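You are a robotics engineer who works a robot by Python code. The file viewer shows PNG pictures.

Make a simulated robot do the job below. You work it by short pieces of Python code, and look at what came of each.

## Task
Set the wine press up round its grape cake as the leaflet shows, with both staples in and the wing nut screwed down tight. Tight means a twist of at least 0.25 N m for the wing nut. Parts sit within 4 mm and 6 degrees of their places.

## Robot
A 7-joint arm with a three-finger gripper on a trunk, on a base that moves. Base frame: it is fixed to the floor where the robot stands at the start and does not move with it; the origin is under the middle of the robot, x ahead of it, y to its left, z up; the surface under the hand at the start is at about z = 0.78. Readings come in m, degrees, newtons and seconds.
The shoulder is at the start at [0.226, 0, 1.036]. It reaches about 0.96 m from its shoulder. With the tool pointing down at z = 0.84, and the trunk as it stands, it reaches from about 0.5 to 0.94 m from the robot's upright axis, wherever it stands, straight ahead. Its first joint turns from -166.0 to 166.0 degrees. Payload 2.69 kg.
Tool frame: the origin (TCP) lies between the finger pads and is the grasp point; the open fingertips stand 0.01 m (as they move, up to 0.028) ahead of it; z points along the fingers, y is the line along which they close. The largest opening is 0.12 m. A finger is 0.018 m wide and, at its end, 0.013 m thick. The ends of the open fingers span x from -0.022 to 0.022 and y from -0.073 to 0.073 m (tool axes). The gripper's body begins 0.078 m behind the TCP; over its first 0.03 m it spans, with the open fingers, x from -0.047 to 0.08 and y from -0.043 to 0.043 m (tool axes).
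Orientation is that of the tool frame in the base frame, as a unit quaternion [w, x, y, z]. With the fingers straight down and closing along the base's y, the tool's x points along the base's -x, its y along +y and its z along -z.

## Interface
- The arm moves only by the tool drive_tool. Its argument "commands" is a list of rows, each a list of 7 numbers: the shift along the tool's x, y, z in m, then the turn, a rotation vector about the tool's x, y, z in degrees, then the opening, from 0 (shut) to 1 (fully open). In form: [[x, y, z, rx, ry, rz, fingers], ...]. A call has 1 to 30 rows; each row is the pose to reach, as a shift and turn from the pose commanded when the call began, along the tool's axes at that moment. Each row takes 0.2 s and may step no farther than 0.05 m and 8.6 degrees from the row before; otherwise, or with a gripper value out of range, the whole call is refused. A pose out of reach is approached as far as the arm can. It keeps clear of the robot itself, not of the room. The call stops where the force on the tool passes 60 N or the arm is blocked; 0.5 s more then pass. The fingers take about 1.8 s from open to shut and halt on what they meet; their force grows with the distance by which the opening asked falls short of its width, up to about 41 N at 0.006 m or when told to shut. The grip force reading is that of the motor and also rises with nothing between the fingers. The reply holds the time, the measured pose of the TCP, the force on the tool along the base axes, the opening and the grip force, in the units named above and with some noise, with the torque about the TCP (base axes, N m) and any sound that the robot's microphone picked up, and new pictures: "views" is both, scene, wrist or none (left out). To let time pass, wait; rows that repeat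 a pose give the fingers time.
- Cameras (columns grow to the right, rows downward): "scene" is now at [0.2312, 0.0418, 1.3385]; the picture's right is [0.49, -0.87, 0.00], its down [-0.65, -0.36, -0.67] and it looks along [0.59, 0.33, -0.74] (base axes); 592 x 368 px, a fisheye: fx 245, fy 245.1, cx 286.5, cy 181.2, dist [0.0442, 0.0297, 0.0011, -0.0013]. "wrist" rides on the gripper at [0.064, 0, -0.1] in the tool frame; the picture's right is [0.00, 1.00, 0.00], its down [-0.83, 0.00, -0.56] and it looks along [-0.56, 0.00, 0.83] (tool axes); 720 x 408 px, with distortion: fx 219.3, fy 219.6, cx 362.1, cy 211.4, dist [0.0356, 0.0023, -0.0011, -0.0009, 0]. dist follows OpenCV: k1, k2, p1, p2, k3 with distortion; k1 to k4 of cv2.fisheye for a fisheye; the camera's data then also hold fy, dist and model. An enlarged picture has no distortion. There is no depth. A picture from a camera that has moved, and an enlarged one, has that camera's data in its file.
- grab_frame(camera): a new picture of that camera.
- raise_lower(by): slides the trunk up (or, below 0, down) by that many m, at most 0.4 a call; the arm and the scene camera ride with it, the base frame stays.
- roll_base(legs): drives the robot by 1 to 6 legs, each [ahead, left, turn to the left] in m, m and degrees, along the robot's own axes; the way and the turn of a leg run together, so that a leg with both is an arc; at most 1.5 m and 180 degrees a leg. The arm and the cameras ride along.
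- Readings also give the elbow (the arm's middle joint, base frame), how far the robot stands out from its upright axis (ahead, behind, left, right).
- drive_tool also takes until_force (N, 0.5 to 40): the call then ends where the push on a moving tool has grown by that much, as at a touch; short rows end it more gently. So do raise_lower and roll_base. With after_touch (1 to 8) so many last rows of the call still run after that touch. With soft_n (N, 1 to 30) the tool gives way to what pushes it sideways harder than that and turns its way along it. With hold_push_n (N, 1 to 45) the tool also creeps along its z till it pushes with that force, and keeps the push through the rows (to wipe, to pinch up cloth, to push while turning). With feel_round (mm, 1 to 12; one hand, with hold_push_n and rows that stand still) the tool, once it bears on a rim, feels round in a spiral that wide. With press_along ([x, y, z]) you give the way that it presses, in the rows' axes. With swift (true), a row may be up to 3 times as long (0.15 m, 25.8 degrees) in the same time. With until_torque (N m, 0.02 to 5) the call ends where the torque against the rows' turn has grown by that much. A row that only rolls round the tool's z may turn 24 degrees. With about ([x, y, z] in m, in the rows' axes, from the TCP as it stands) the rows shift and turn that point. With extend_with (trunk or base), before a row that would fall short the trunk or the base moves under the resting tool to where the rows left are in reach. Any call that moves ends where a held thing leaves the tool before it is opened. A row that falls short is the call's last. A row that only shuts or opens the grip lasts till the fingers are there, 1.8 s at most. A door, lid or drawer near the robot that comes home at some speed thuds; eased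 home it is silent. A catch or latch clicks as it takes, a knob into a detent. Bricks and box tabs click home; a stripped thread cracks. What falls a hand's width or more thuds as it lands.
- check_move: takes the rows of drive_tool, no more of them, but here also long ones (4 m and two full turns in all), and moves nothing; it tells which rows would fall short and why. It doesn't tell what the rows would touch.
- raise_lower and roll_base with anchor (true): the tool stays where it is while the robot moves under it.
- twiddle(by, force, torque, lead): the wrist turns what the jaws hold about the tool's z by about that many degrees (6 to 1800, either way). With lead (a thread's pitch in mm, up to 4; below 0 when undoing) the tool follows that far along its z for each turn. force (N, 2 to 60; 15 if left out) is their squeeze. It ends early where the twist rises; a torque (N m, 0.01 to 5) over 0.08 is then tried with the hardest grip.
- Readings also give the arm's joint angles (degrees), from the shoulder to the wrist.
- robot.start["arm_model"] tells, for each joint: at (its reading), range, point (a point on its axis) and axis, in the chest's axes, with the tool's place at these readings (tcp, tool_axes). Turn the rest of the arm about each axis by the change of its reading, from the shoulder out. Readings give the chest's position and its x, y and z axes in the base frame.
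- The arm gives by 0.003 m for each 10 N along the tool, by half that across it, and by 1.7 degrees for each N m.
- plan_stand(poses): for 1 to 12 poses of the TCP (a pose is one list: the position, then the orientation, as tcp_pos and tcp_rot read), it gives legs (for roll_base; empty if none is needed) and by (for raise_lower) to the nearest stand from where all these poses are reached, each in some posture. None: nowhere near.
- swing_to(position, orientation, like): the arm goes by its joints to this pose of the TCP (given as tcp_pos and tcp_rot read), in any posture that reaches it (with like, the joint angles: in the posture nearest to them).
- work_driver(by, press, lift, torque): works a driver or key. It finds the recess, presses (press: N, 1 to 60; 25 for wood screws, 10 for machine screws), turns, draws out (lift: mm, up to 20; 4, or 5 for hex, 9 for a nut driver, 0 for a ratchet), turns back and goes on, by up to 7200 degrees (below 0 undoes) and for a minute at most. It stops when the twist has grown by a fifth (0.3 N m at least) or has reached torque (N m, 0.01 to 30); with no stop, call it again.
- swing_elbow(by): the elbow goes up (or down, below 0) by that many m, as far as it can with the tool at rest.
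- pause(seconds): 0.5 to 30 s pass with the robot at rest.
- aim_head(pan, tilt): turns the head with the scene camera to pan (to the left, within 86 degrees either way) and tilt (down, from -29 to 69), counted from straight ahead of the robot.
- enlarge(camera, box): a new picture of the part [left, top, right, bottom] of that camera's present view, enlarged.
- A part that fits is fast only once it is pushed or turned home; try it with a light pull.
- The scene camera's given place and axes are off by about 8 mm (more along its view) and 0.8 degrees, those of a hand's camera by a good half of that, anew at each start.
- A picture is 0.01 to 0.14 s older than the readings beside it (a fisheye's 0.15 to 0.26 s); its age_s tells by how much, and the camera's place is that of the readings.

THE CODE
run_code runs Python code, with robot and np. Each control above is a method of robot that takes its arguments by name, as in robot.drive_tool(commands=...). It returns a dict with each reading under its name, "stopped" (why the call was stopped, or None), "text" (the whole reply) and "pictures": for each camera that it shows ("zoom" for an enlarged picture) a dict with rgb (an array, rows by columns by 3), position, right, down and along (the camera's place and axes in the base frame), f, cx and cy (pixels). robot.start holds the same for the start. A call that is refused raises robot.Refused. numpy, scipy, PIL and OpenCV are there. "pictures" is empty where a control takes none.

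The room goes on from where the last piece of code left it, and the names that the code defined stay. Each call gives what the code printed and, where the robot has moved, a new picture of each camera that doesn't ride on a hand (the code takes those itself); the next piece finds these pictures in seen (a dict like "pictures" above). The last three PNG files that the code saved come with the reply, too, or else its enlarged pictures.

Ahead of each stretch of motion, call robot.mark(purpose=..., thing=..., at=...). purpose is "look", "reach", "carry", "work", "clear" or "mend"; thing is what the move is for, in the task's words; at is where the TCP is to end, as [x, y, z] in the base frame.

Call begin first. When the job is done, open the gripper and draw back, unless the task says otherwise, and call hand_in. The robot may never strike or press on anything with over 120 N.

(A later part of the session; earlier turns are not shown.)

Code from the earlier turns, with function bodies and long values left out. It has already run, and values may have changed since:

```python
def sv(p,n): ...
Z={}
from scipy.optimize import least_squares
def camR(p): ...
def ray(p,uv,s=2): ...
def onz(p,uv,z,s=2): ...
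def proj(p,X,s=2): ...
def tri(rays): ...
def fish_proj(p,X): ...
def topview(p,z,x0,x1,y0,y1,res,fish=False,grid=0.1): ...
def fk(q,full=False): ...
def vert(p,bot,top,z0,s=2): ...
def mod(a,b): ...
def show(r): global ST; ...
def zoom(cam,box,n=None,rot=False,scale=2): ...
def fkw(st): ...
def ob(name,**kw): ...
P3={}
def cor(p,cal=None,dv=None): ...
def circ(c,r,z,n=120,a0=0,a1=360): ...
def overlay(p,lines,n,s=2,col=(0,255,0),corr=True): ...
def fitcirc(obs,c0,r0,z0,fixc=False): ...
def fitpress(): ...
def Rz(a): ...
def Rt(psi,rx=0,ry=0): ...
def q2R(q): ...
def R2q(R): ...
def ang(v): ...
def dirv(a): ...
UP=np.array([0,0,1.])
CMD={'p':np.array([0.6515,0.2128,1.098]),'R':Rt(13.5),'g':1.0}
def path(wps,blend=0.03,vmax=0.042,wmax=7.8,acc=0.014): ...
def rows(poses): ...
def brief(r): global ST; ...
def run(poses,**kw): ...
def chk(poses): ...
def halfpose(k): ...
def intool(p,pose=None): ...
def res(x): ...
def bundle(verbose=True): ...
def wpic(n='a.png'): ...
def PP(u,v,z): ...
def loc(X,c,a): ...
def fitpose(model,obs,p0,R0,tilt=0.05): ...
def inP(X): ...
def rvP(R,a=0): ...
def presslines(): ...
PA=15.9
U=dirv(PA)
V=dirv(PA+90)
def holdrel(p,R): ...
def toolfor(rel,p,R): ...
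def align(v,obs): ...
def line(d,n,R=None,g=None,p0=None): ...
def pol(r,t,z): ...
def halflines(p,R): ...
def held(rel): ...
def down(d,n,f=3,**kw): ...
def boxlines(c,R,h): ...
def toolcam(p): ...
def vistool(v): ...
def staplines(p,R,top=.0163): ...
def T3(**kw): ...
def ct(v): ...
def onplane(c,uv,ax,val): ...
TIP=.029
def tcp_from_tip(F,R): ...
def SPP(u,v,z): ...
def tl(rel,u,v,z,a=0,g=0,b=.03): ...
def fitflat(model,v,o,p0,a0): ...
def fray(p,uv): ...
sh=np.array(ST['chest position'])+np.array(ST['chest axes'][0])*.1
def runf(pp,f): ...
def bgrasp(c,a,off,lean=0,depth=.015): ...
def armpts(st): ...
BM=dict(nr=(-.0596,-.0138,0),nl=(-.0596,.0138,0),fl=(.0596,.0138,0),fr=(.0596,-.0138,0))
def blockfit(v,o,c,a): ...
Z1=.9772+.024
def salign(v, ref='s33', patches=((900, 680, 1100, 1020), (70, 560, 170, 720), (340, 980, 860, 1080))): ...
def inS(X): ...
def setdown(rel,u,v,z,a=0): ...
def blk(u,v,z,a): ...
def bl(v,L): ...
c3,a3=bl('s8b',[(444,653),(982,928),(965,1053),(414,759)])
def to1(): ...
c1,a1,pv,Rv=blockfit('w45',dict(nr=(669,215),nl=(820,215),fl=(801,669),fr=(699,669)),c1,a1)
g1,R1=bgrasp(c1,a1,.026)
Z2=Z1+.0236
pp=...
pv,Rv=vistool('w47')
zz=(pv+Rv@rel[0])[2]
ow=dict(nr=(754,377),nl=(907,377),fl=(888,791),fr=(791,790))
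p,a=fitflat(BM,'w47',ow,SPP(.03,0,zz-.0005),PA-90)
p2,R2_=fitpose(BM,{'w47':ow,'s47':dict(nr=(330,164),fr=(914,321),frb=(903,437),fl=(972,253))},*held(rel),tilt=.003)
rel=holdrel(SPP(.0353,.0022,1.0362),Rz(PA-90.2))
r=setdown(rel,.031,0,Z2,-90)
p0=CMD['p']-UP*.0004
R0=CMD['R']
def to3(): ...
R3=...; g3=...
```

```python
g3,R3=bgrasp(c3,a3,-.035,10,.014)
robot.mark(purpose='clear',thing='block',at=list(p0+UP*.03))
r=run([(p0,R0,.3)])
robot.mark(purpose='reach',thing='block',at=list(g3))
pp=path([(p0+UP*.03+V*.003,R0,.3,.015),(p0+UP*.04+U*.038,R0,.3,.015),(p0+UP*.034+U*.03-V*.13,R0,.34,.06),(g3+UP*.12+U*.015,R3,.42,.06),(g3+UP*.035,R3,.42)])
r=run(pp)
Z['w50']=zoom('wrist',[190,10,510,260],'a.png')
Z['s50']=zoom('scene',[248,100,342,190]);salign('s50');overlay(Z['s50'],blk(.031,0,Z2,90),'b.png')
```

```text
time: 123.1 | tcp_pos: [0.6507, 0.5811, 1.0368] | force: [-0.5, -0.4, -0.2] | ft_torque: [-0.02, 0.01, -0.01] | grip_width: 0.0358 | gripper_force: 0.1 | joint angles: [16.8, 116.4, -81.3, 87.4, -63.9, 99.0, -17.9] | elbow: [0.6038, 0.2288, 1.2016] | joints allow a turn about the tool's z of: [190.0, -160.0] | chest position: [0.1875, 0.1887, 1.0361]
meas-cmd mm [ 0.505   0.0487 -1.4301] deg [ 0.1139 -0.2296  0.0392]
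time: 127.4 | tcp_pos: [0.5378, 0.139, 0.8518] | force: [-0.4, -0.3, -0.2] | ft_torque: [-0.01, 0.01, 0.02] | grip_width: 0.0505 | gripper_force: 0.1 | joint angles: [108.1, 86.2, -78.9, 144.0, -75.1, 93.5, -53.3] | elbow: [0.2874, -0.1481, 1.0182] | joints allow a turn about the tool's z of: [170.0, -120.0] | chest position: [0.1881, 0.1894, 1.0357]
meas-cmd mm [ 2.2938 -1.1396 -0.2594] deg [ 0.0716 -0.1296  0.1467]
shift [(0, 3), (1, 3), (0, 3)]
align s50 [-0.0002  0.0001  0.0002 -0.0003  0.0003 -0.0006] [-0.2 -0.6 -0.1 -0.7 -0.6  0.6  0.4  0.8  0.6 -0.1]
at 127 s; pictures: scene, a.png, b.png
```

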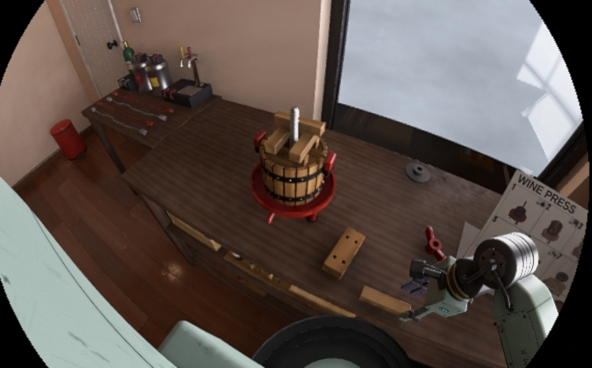

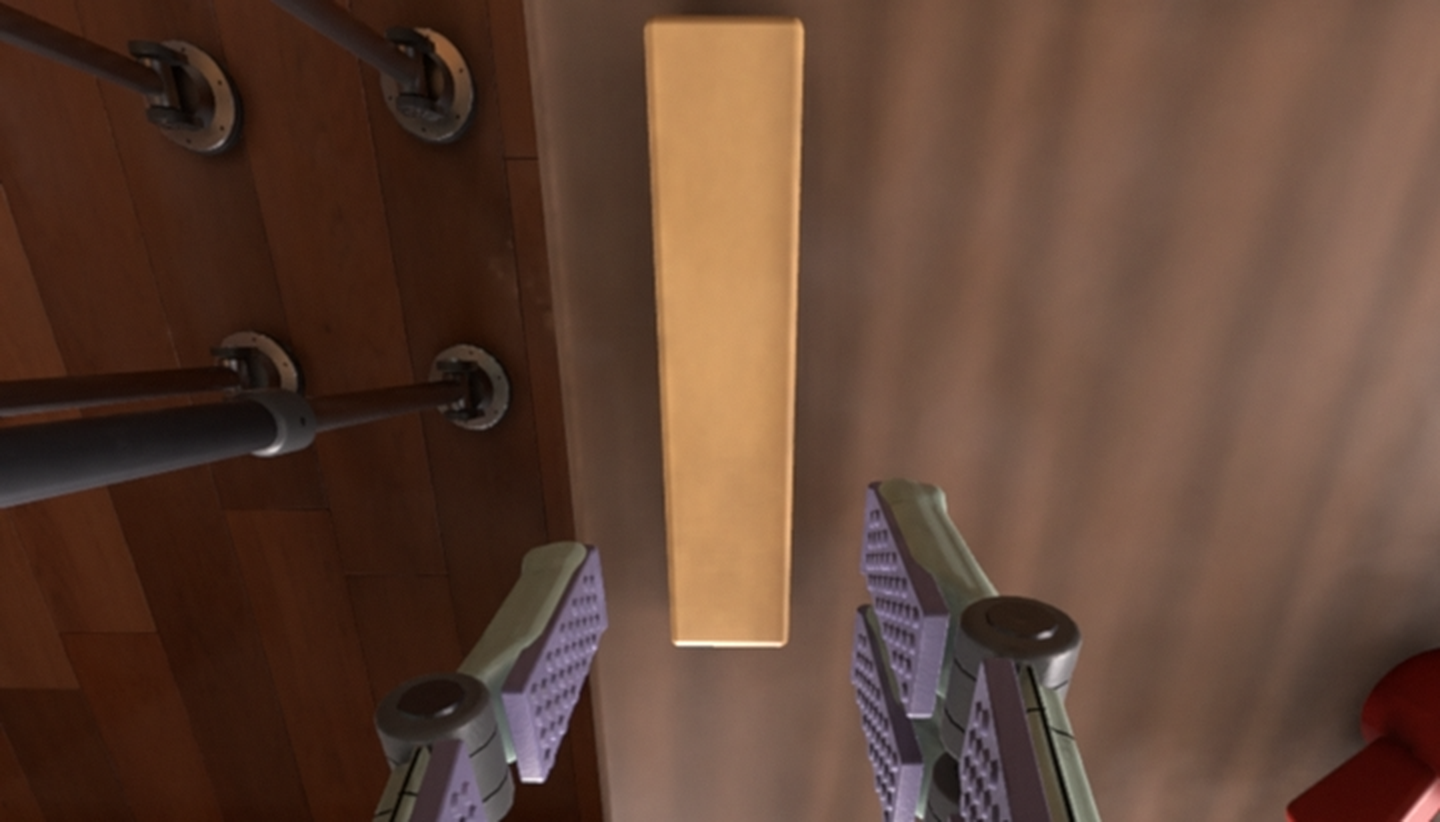

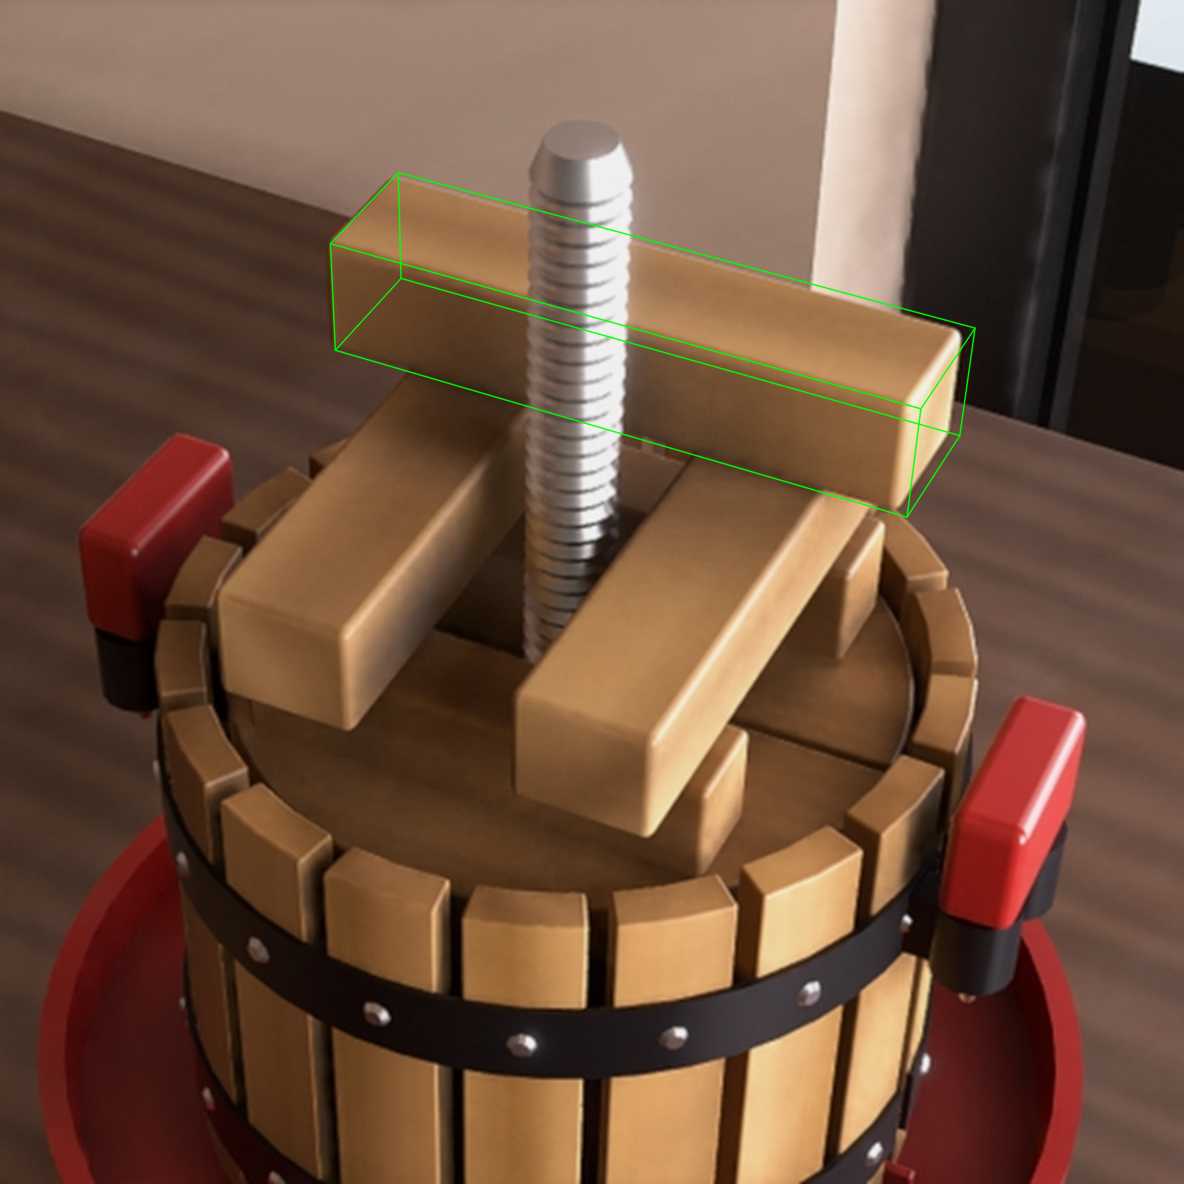

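```python
c3,a3,pv,Rv=blockfit('w50',dict(nr=(644,19),nl=(804,19),fl=(788,647),fr=(672,647)),c3,a3)
CMD['p']=pv
g3,R3=bgrasp(c3,a3,-.035,10,.014)
assert np.linalg.norm(g3+UP*.035-pv)<.01
r=run(path([(g3+UP*.02,R3,.4,.008),(g3,R3,.33)],acc=.008)+[(g3,R3,0)])
assert .024<r['grip_width']<.032
rel=holdrel(c3,Rz(a3))
robot.mark(purpose='carry',thing='block',at=list(tl(rel,-.031,0,Z2,-90)[0]))
pp=path([(g3+UP*.08+U*.01,R3,0,.05),tl(rel,-.07,-.19,Z2+.04,-90,b=.07),tl(rel,-.04,-.03,Z2+.03,-90,b=.025),tl(rel,-.034,-.003,Z2+.013,-90)],acc=.009)
chk(pp);r=run(pp)
Z['w52']=zoom('wrist',[210,0,590,250],'a.png')
Z['s52']=zoom('scene',[248,100,342,190],'b.png')
```

```text
res [ 0.6 -1.3 -0.8 -0.  -0.2  1.5  0.5  0.8]
block [0.5256 0.179  0.802 ] -76.68305672585528 tool [0.5362 0.139  0.8527] [0.5355 0.1401 0.8521]
time: 129.3 | tcp_pos: [0.5357, 0.1401, 0.8166] | force: [0.2, -0.3, 0.1] | ft_torque: [0.02, -0.02, 0.0] | grip_width: 0.0281 | gripper_force: 40.9 | joint angles: [108.9, 84.0, -85.6, 144.8, -81.8, 91.5, -54.0] | elbow: [0.2834, -0.1483, 1.003] | joints allow a turn about the tool's z of: [230.0, -120.0] | chest position: [0.1881, 0.1894, 1.0356]
meas-cmd mm [ 0.8878  0.0503 -0.4594] deg [ 0.0713 -0.1297  0.3755]
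17 rows; every row is in reach
time: 133.1 | tcp_pos: [0.6056, 0.4976, 1.0516] | force: [-0.4, 0.2, -1.5] | ft_torque: [-0.05, 0.0, -0.03] | grip_width: 0.0281 | gripper_force: 41.0 | joint angles: [36.2, 110.8, -66.2, 107.5, -60.0, 95.2, -12.8] | elbow: [0.6011, 0.115, 1.175] | joints allow a turn about the tool's z of: [190.0, -160.0] | chest position: [0.1873, 0.1899, 1.0365]
meas-cmd mm [-0.7723  0.5065 -0.7594] deg [-0.1577 -0.1155  0.0784]
at 133 s; pictures: scene, a.png, b.png
```

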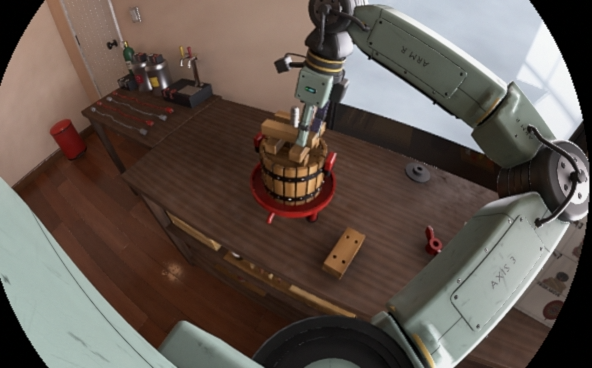

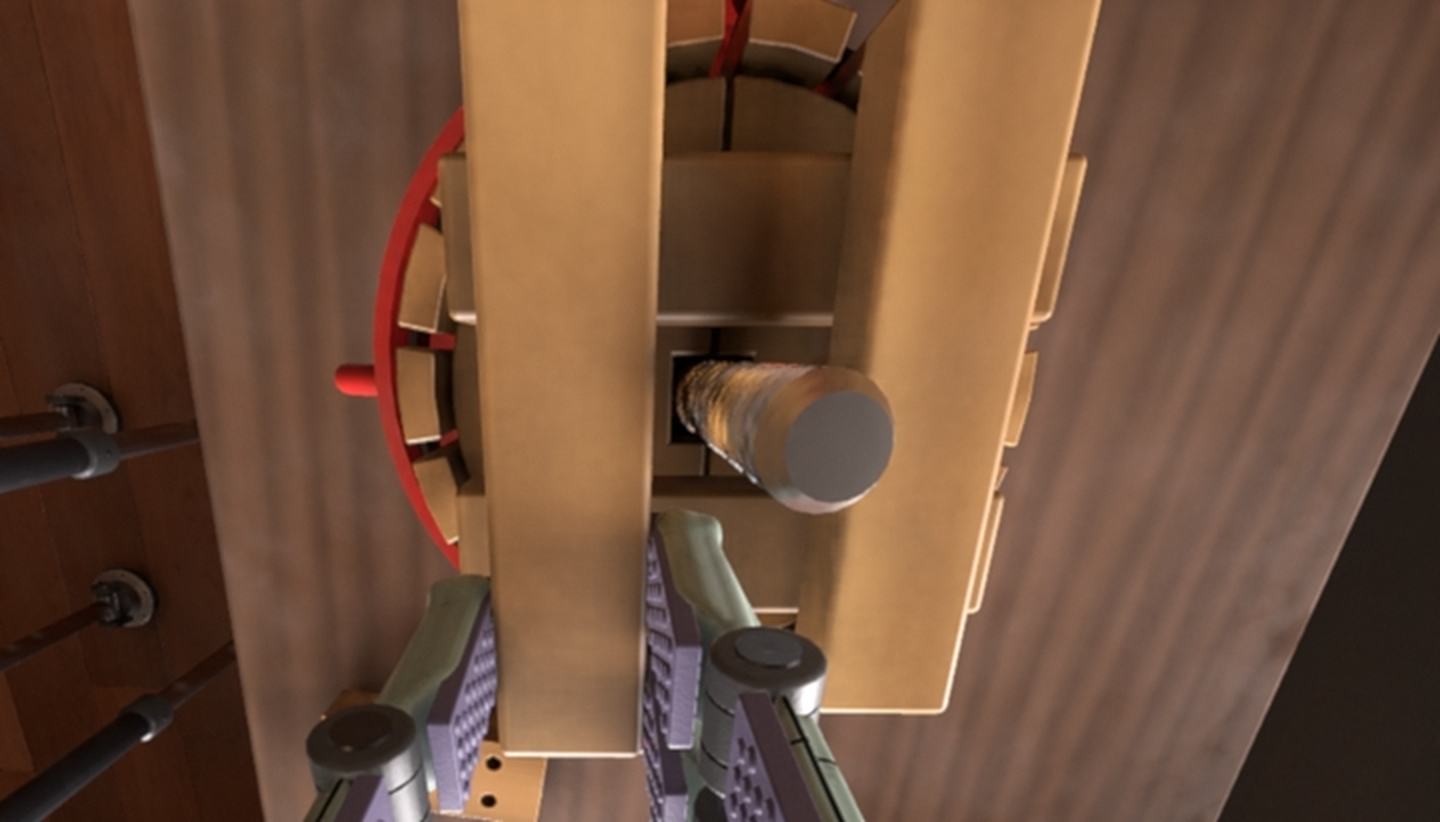

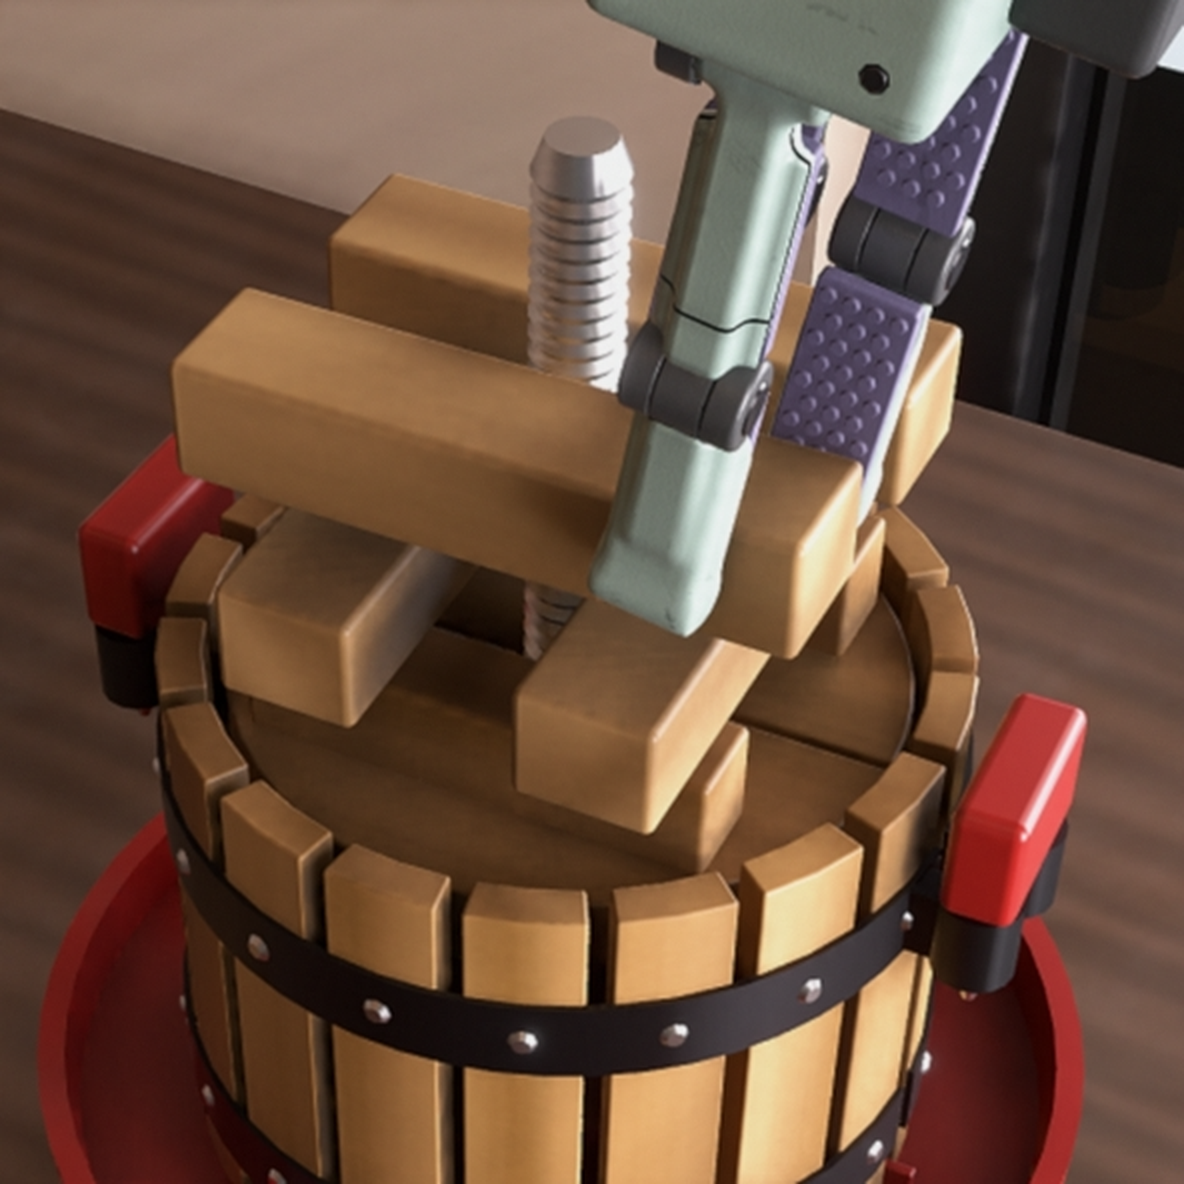

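```python
salign('s52')
align('w52',{'sp_top':(839,446),('A','i',88):(750,38),('A','i',72):(836,63),('B','o',-12):(397,322),('B','i',-12):(434,331),('B','o',8):(406,443),('B','i',8):(439,439),('A','o',-8):(1016,446)})
pv,Rv=vistool('w52');print('by grasp',inS(pv+Rv@rel[0]),rvP(Rv@rel[1],-90),inS(held(rel)[0]))
zz=(pv+Rv@rel[0])[2];c=cor(Z['w52'])
print('held',[inS(onz(c,uv,zz-.001)) for uv in [(458,0),(667,0),(502,756),(642,756)]])
print('back',[inS(onz(c,uv,Z2-.001)) for uv in [(1101,0),(946,713),(830,713)]],[inS(onz(c,uv,Z1+.001)) for uv in [(851,155),(798,608)]])
print('lower',[inS(onz(c,uv,Z1-.001)) for uv in [(437,153),(1089,154),(452,324),(1049,324),(460,494),(1005,494),(977,613)]])
print('spindle',inS(onz(c,(839,446),P3['sp_top'][2])),inS(P3['sp_top']),inS(onz(c,(704,398),.9377)),'notch',[inS(onz(c,uv,.955)) for uv in [(671,352),(755,354),(669,444)]])
p2,R2_=fitpose(BM,{'w52':dict(fl=(642,757),fr=(502,757)),'s52':dict(nr=(171,365),nl=(245,285),fr=(800,553),frb=(790,661),fl=(865,462),nrb=(180,473))},*held(rel),tilt=.003);print(inS(p2),rvP(R2_,-90))
```

```text
shift [(1, 0), (1, 0), (1, 0)]
align s52 [-0.0003  0.0001  0.0004 -0.0003  0.0006 -0.0005] [-0.3 -1.   0.  -0.6 -0.6  0.8  0.3  0.9  0.6  0.1]
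align w52 [-0.      0.0003  0.0009 -0.0016  0.0033  0.0005] [ 2.1 -0.1 -1.9  1.9  0.7 -1.4  0.6  1.1 -1.3  0.3 -0.2 -0.7 -1.  -1.3 -1.   0.2]
by grasp [-0.034  -0.0023  1.039 ] [-0.2901  0.1191  0.0445] [-0.034  -0.003   1.0378]
held [array([-0.0478,  0.053 ,  1.038 ]), array([-0.02 ,  0.053,  1.038]), array([-0.0478, -0.0618,  1.038 ]), array([-0.0203, -0.0617,  1.038 ])]
back [array([0.0448, 0.0579, 1.0238]), array([ 0.0446, -0.0588,  1.0238]), array([ 0.0201, -0.0589,  1.0238])] [array([0.0166, 0.0433, 1.0022]), array([ 0.0166, -0.0427,  1.0022])]
lower [array([-0.0592,  0.0439,  1.0002]), array([0.0607, 0.044 , 1.0002]), array([-0.0586,  0.0156,  1.0002]), array([0.0604, 0.016 , 1.0002]), array([-0.0595, -0.0177,  1.0002]), array([ 0.0592, -0.0172,  1.0002]), array([ 0.0588, -0.0443,  1.0002])]
spindle [0.0004 0.     1.0713] [0.0008 0.     1.0713] [ 0.0004 -0.001   0.9377] notch [array([-0.011 ,  0.0109,  0.955 ]), array([0.0107, 0.0105, 0.955 ]), array([-0.0105, -0.0117,  0.955 ])]
res [ 1.   1.7  0.7  0.  -3.  -1.   2.1 -0.9  0.2  0.4  0.1  4.3 -0.9 -0.8 -0.8  1.3 -1.8 -0.4]
[-0.0335 -0.0026  1.0376] [-0.3133  0.0237 -0.4047]
at 133 s; pictures: none, as the robot has not moved
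```

```python
CMD['p']=pv
rel=holdrel(SPP(-.0339,-.0022,1.0385),Rz(PA-90.1))
r=setdown(rel,-.031,0,Z2,-90)
Z['s53']=zoom('scene',[248,100,342,190]);salign('s53')
overlay(Z['s53'],blk(-.031,0,Z2,90),'b.png')
PL=P3['plate'];print(PL)
def platelines(c,zt): return [circ(c,.0105,zt),circ(c,.021,zt),circ(c,.021,zt-.016),circ(c,.045,zt-.016),circ(c,.045,zt-.024)]
overlay(Z['w2_l'],platelines(PL,PL[2]),'a.png')
Z['s53n']=zoom('scene',[405,215,465,275],'c.png')
```

```text
time: 135.2 | tcp_pos: [0.6083, 0.5008, 1.0386] | force: [-0.6, 0.2, 0.9] | ft_torque: [0.09, 0.03, -0.01] | grip_width: 0.0281 | gripper_force: 40.7 | joint angles: [36.0, 109.8, -67.5, 108.4, -61.2, 93.9, -12.7] | elbow: [0.6046, 0.1135, 1.1715] | joints allow a turn about the tool's z of: [190.0, -160.0] | chest position: [0.1871, 0.1898, 1.0365] | stopped in row 8: the force on the tool changed by as much as was asked; the commanded pose now lies on the row's line, as far along as the tool got
STOPPED stopped in row 8: the force on the tool changed by as much as was asked; the commanded pose now lies on the row's line, as far along as the tool got
meas-cmd mm [0. 0. 0.] deg [-0.089  -0.0245  0.0844]
[-0.0309 -0.      1.0253]
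shift [(0, 0), (0, 0), (0, 0)]
align s53 [-0.0002  0.      0.0004 -0.0004  0.0005 -0.0007] [-0.3 -1.  -0.  -0.6 -0.6  0.7  0.3  1.   0.6  0.1]
[0.9863 0.2889 0.8032]
at 135 s; pictures: scene, b.png, a.png, c.png
```

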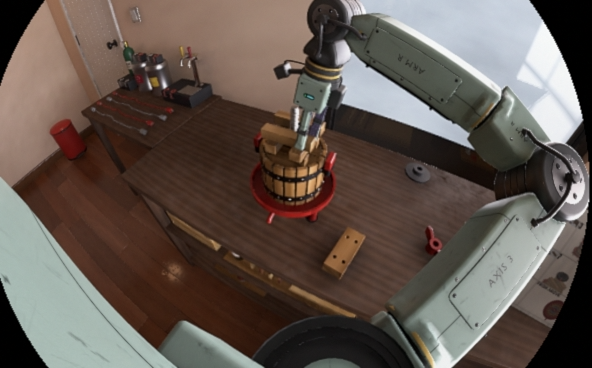

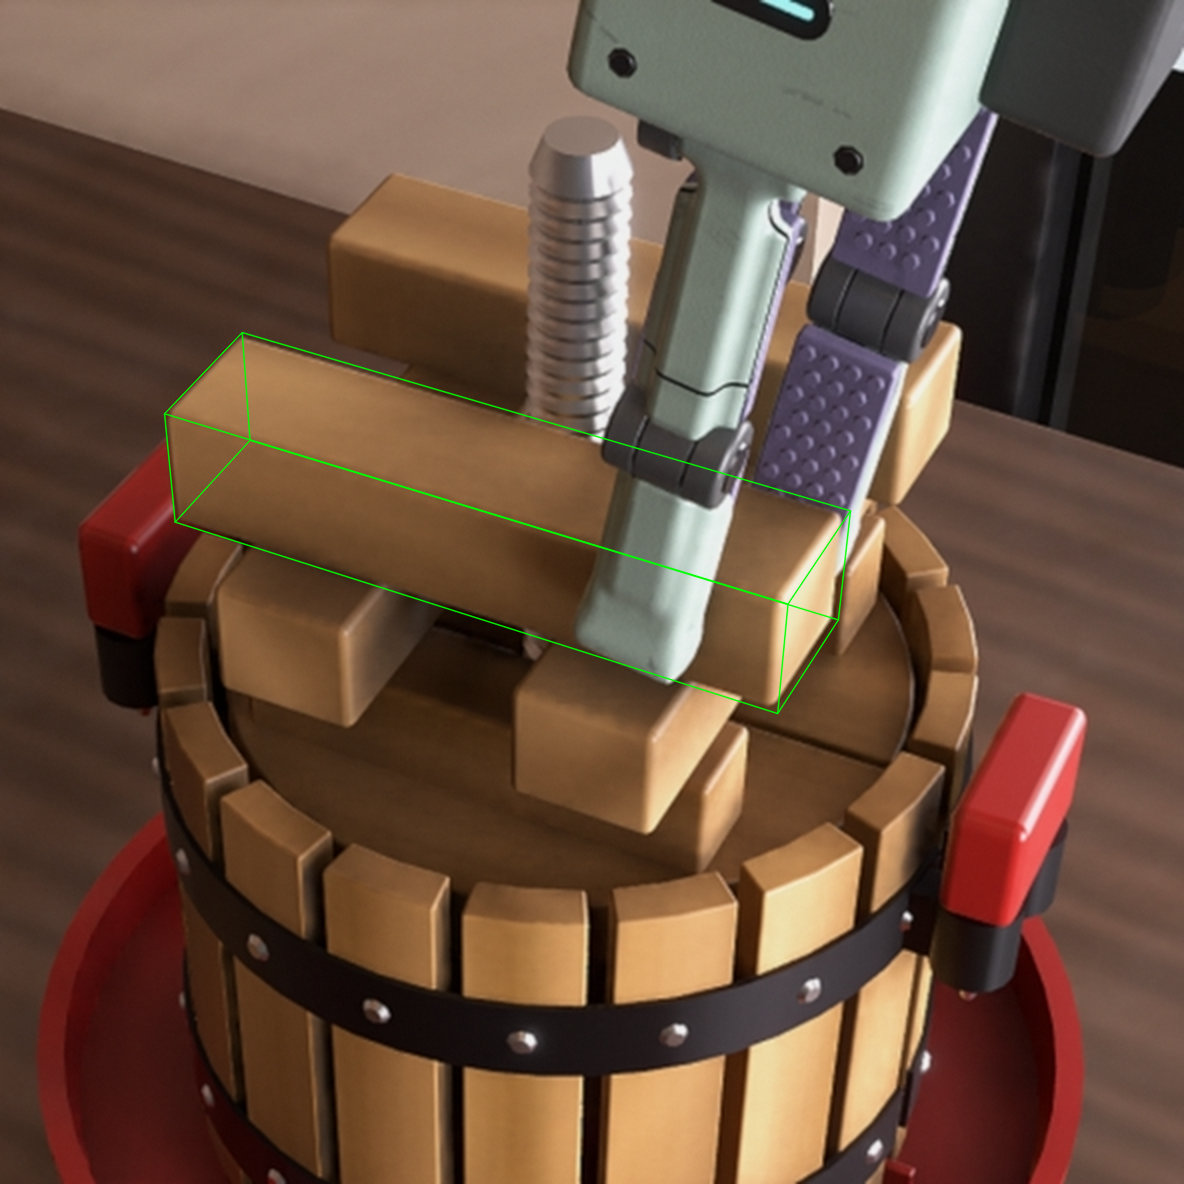

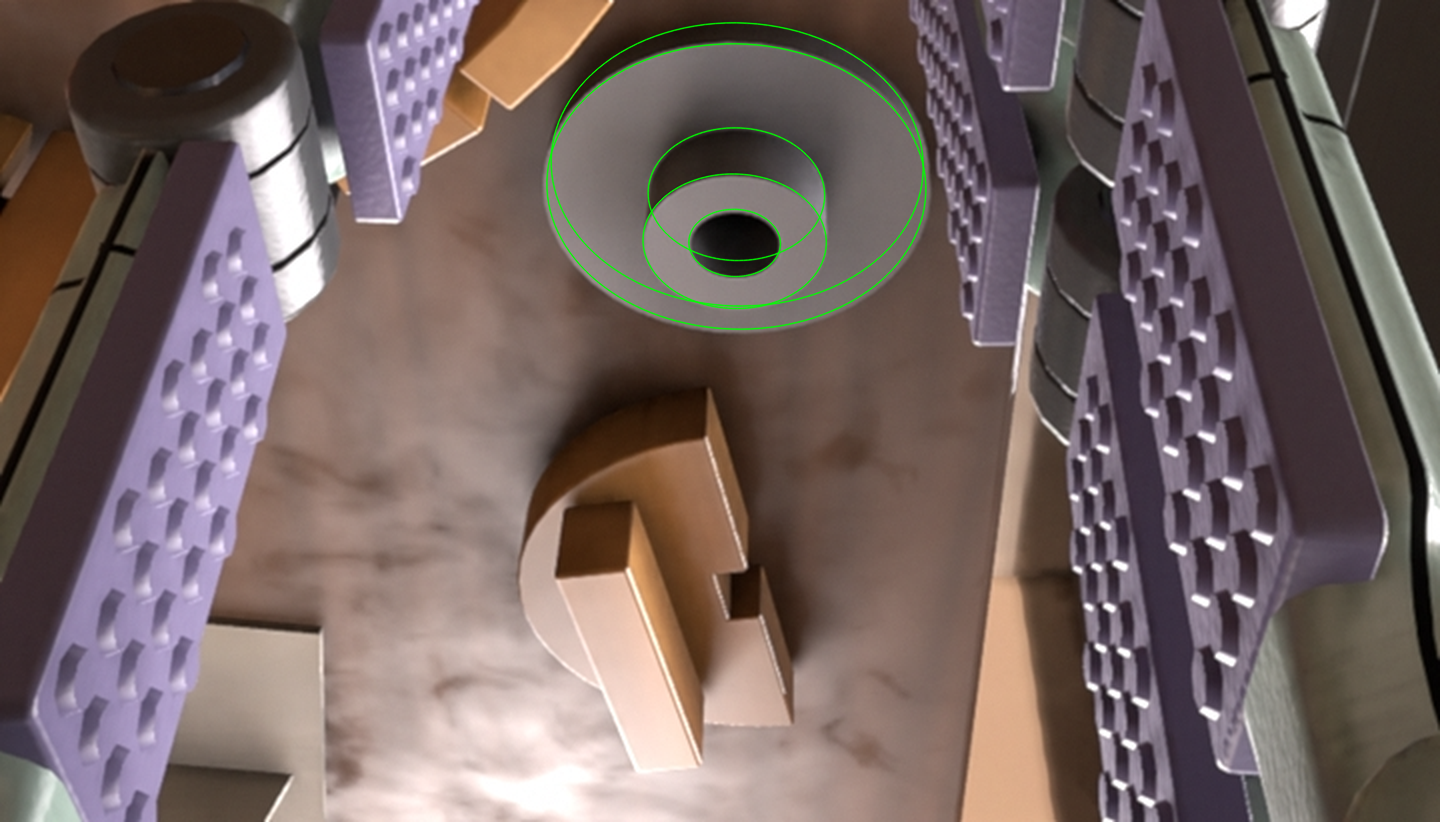

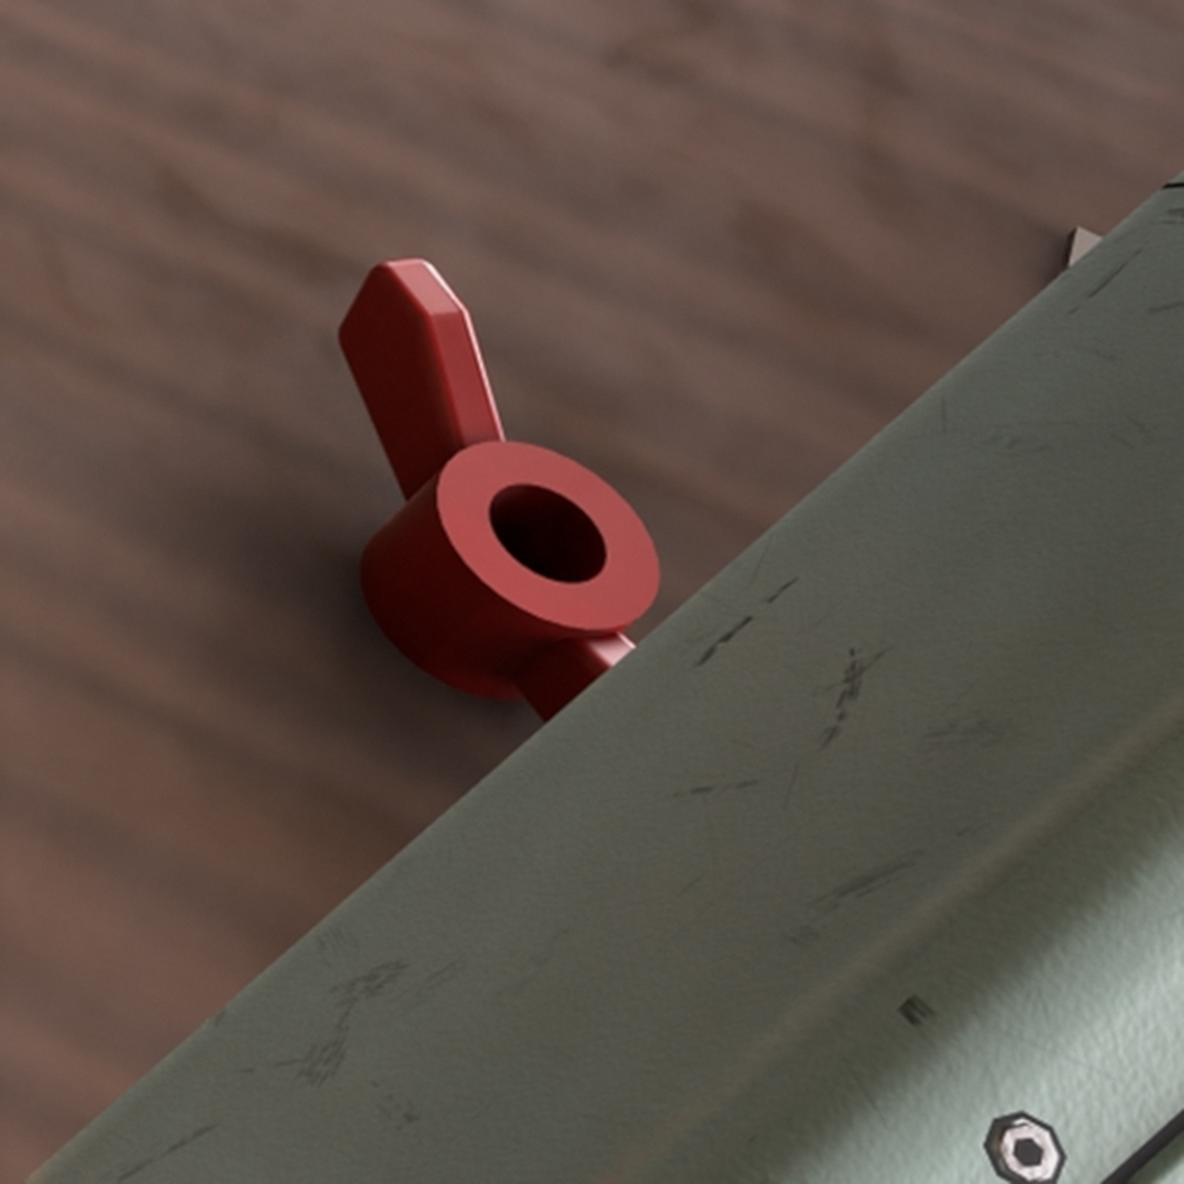

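```python
p0=CMD['p'];R0=CMD['R'];RPL=Rt(PA-90)
gP=PL+UP*(TIP-.0125)
robot.mark(purpose='clear',thing='block',at=list(p0+UP*.03))
r=run([(p0,R0,.3)])
robot.mark(purpose='reach',thing='pressure plate',at=list(gP))
pp=path([(p0+UP*.034-V*.006,R0,.3,.015),(p0+UP*.038-V*.07+U*.02,Rt(PA-90,ry=8),.36,.035),(gP+UP*.09-U*.03,RPL,.53,.05),(gP+UP*.032,RPL,.53)])
chk(pp+[(gP,RPL,.5)]);r=run(pp)
Z['w55']=zoom('wrist',[250,90,450,240],'a.png')
Z['s55']=zoom('scene',[248,100,342,190]);salign('s55');overlay(Z['s55'],blk(-.031,0,Z2,90),'b.png')
```

```text
time: 135.7 | tcp_pos: [0.6083, 0.5008, 1.0386] | force: [-0.4, 0.5, -0.4] | mean force: [-0.41, 0.07, -0.01] | ft_torque: [0.0, 0.0, -0.01] | grip_width: 0.0359 | gripper_force: 0.2 | joint angles: [36.1, 109.8, -67.4, 108.4, -61.2, 93.9, -12.7] | elbow: [0.6046, 0.1135, 1.1715] | joints allow a turn about the tool's z of: [190.0, -160.0] | chest position: [0.1872, 0.1899, 1.0365]
meas-cmd mm [-0.1789  0.028  -1.9343] deg [-0.089  -0.0245  0.0844]
17 rows; every row is in reach
time: 139.5 | tcp_pos: [0.9871, 0.2916, 0.8515] | force: [-0.2, 1.6, -0.1] | ft_torque: [-0.03, -0.02, 0.02] | grip_width: 0.0646 | gripper_force: 0.1 | joint angles: [24.4, 93.8, -88.6, 34.6, -89.0, 94.0, -82.7] | elbow: [0.646, 0.1795, 1.0586] | joints allow a turn about the tool's z of: [250.0, -90.0] | chest position: [0.1872, 0.1899, 1.0365]
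meas-cmd mm [ 0.7689  2.69   -0.1725] deg [-0.0224  0.1605  0.3602]
shift [(0, 0), (0, 0), (0, 0)]
align s55 [-0.0002  0.      0.0004 -0.0004  0.0004 -0.0007] [-0.3 -1.  -0.  -0.6 -0.6  0.7  0.3  1.   0.6  0.1]
at 140 s; pictures: scene, a.png, b.png
```

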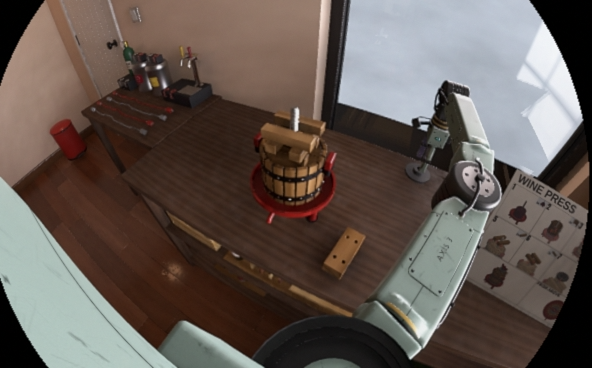

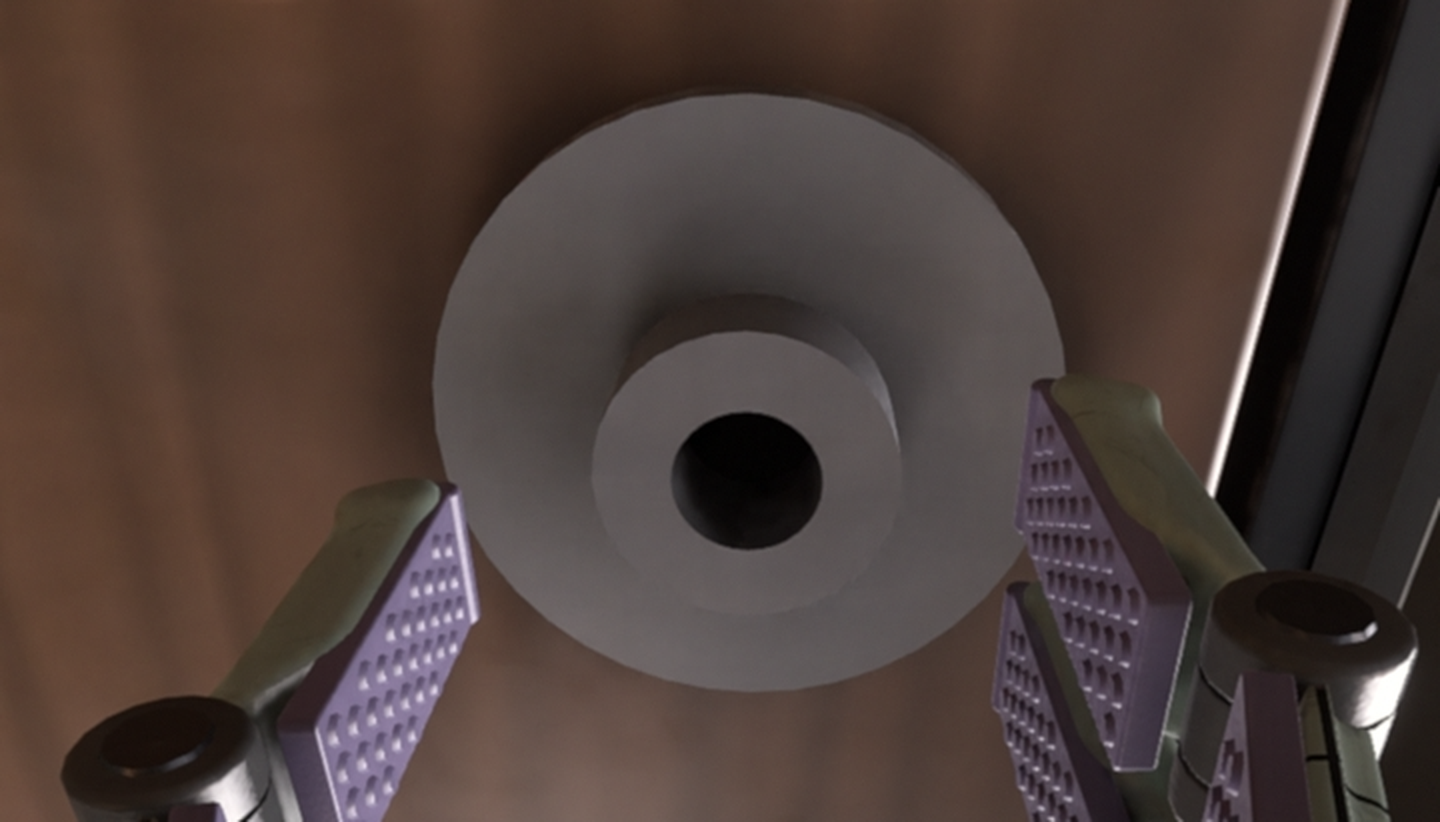

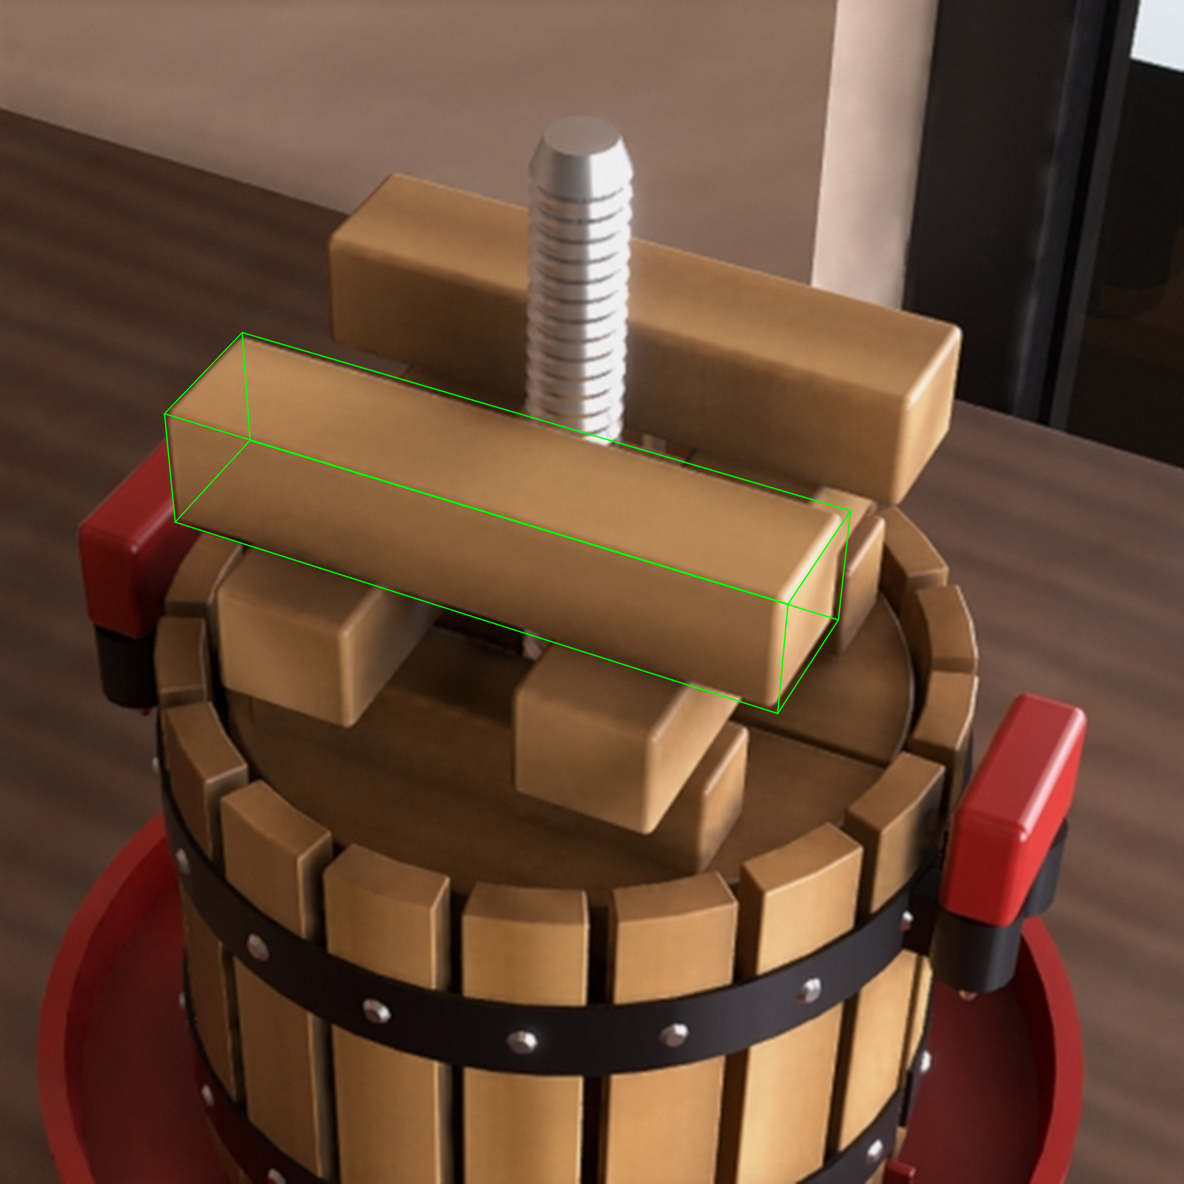

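```python
def circfit(v,L,z):
    X=np.array([onz(cor(Z[v]),uv,z)[:2] for uv in L]);s=least_squares(lambda x:np.linalg.norm(X-x[:2],axis=1)-x[2],[*X.mean(0),.01]);return np.r_[s.x[:2],z],s.x[2]
cp,rr=circfit('w55',[(671,481),(823,478),(747,411),(747,550)],PL[2]);pv,Rv=vistool('w55')
print(cp,rr,circfit('w55',[(592,470),(902,470),(746,331),(750,615)],PL[2]),circfit('w55',[(432,385),(1066,385),(748,93),(750,692)],PL[2]-.0155),pv)
CMD['p']=pv;gP=cp+UP*(TIP-.012)
r=run(path([(gP+UP*.018,RPL,.5,.008),(gP,RPL,.45)],acc=.008)+[(gP,RPL,0)])
assert .036<r['grip_width']<.046
rel=holdrel(cp,Rz(PA));ZS=P3['sp_top'][2];ZP=Z2+.0237
robot.mark(purpose='carry',thing='pressure plate',at=list(tl(rel,0,0,ZP)[0]))
pp=path([(gP+UP*.06-U*.012,RPL,0,.04),tl(rel,.10,-.15,ZS+.045,b=.07),tl(rel,.002,-.008,ZS+.045,b=.012),tl(rel,0,0,ZS+.032)],acc=.009)
chk(pp);r=run(pp)
Z['w57']=zoom('wrist',[190,30,510,270],'a.png')
Z['s57']=zoom('scene',[248,78,342,168],'b.png')
Z['s57r']=zoom('scene',[248,100,342,190]);salign('s57r')
```

```text
[0.9858 0.2898 0.8032] 0.010343223399631018 (array([0.9859, 0.2898, 0.8032]), np.float64(0.021048620940377075)) (array([0.9857, 0.29  , 0.7877]), np.float64(0.04597506884614957)) [0.9853 0.2914 0.8523]
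time: 141.8 | tcp_pos: [0.987, 0.2895, 0.8189] | force: [1.0, 0.2, -0.5] | ft_torque: [-0.14, 0.1, -0.08] | grip_width: 0.0401 | gripper_force: 39.8 | joint angles: [24.9, 91.4, -89.4, 35.5, -89.7, 91.5, -82.3] | elbow: [0.6434, 0.1756, 1.045] | joints allow a turn about the tool's z of: [250.0, -90.0] | chest position: [0.1872, 0.1899, 1.0365]
meas-cmd mm [ 1.1584 -0.3234 -1.2725] deg [0.069  0.0915 0.3602]
19 rows; every row is in reach
time: 146.1 | tcp_pos: [0.6271, 0.5459, 1.1181] | force: [0.0, -0.2, -5.2] | ft_torque: [0.0, -0.01, -0.04] | grip_width: 0.0401 | gripper_force: 40.2 | joint angles: [20.0, 119.9, -71.5, 86.0, -59.8, 108.0, -17.0] | elbow: [0.5935, 0.2092, 1.2264] | joints allow a turn about the tool's z of: [190.0, -160.0] | chest position: [0.1874, 0.19, 1.0365]
meas-cmd mm [-0.1814 -1.8974 -2.1716] deg [-0.0224  0.1605  0.3602]
shift [(0, 0), (0, 0), (0, 0)]
align s57r [-0.0003 -0.      0.0005 -0.0004  0.0004 -0.0007] [-0.3 -1.1  0.1 -0.5 -0.6  0.8  0.3  0.9  0.6  0. ]
at 146 s; pictures: scene, a.png, b.png
```

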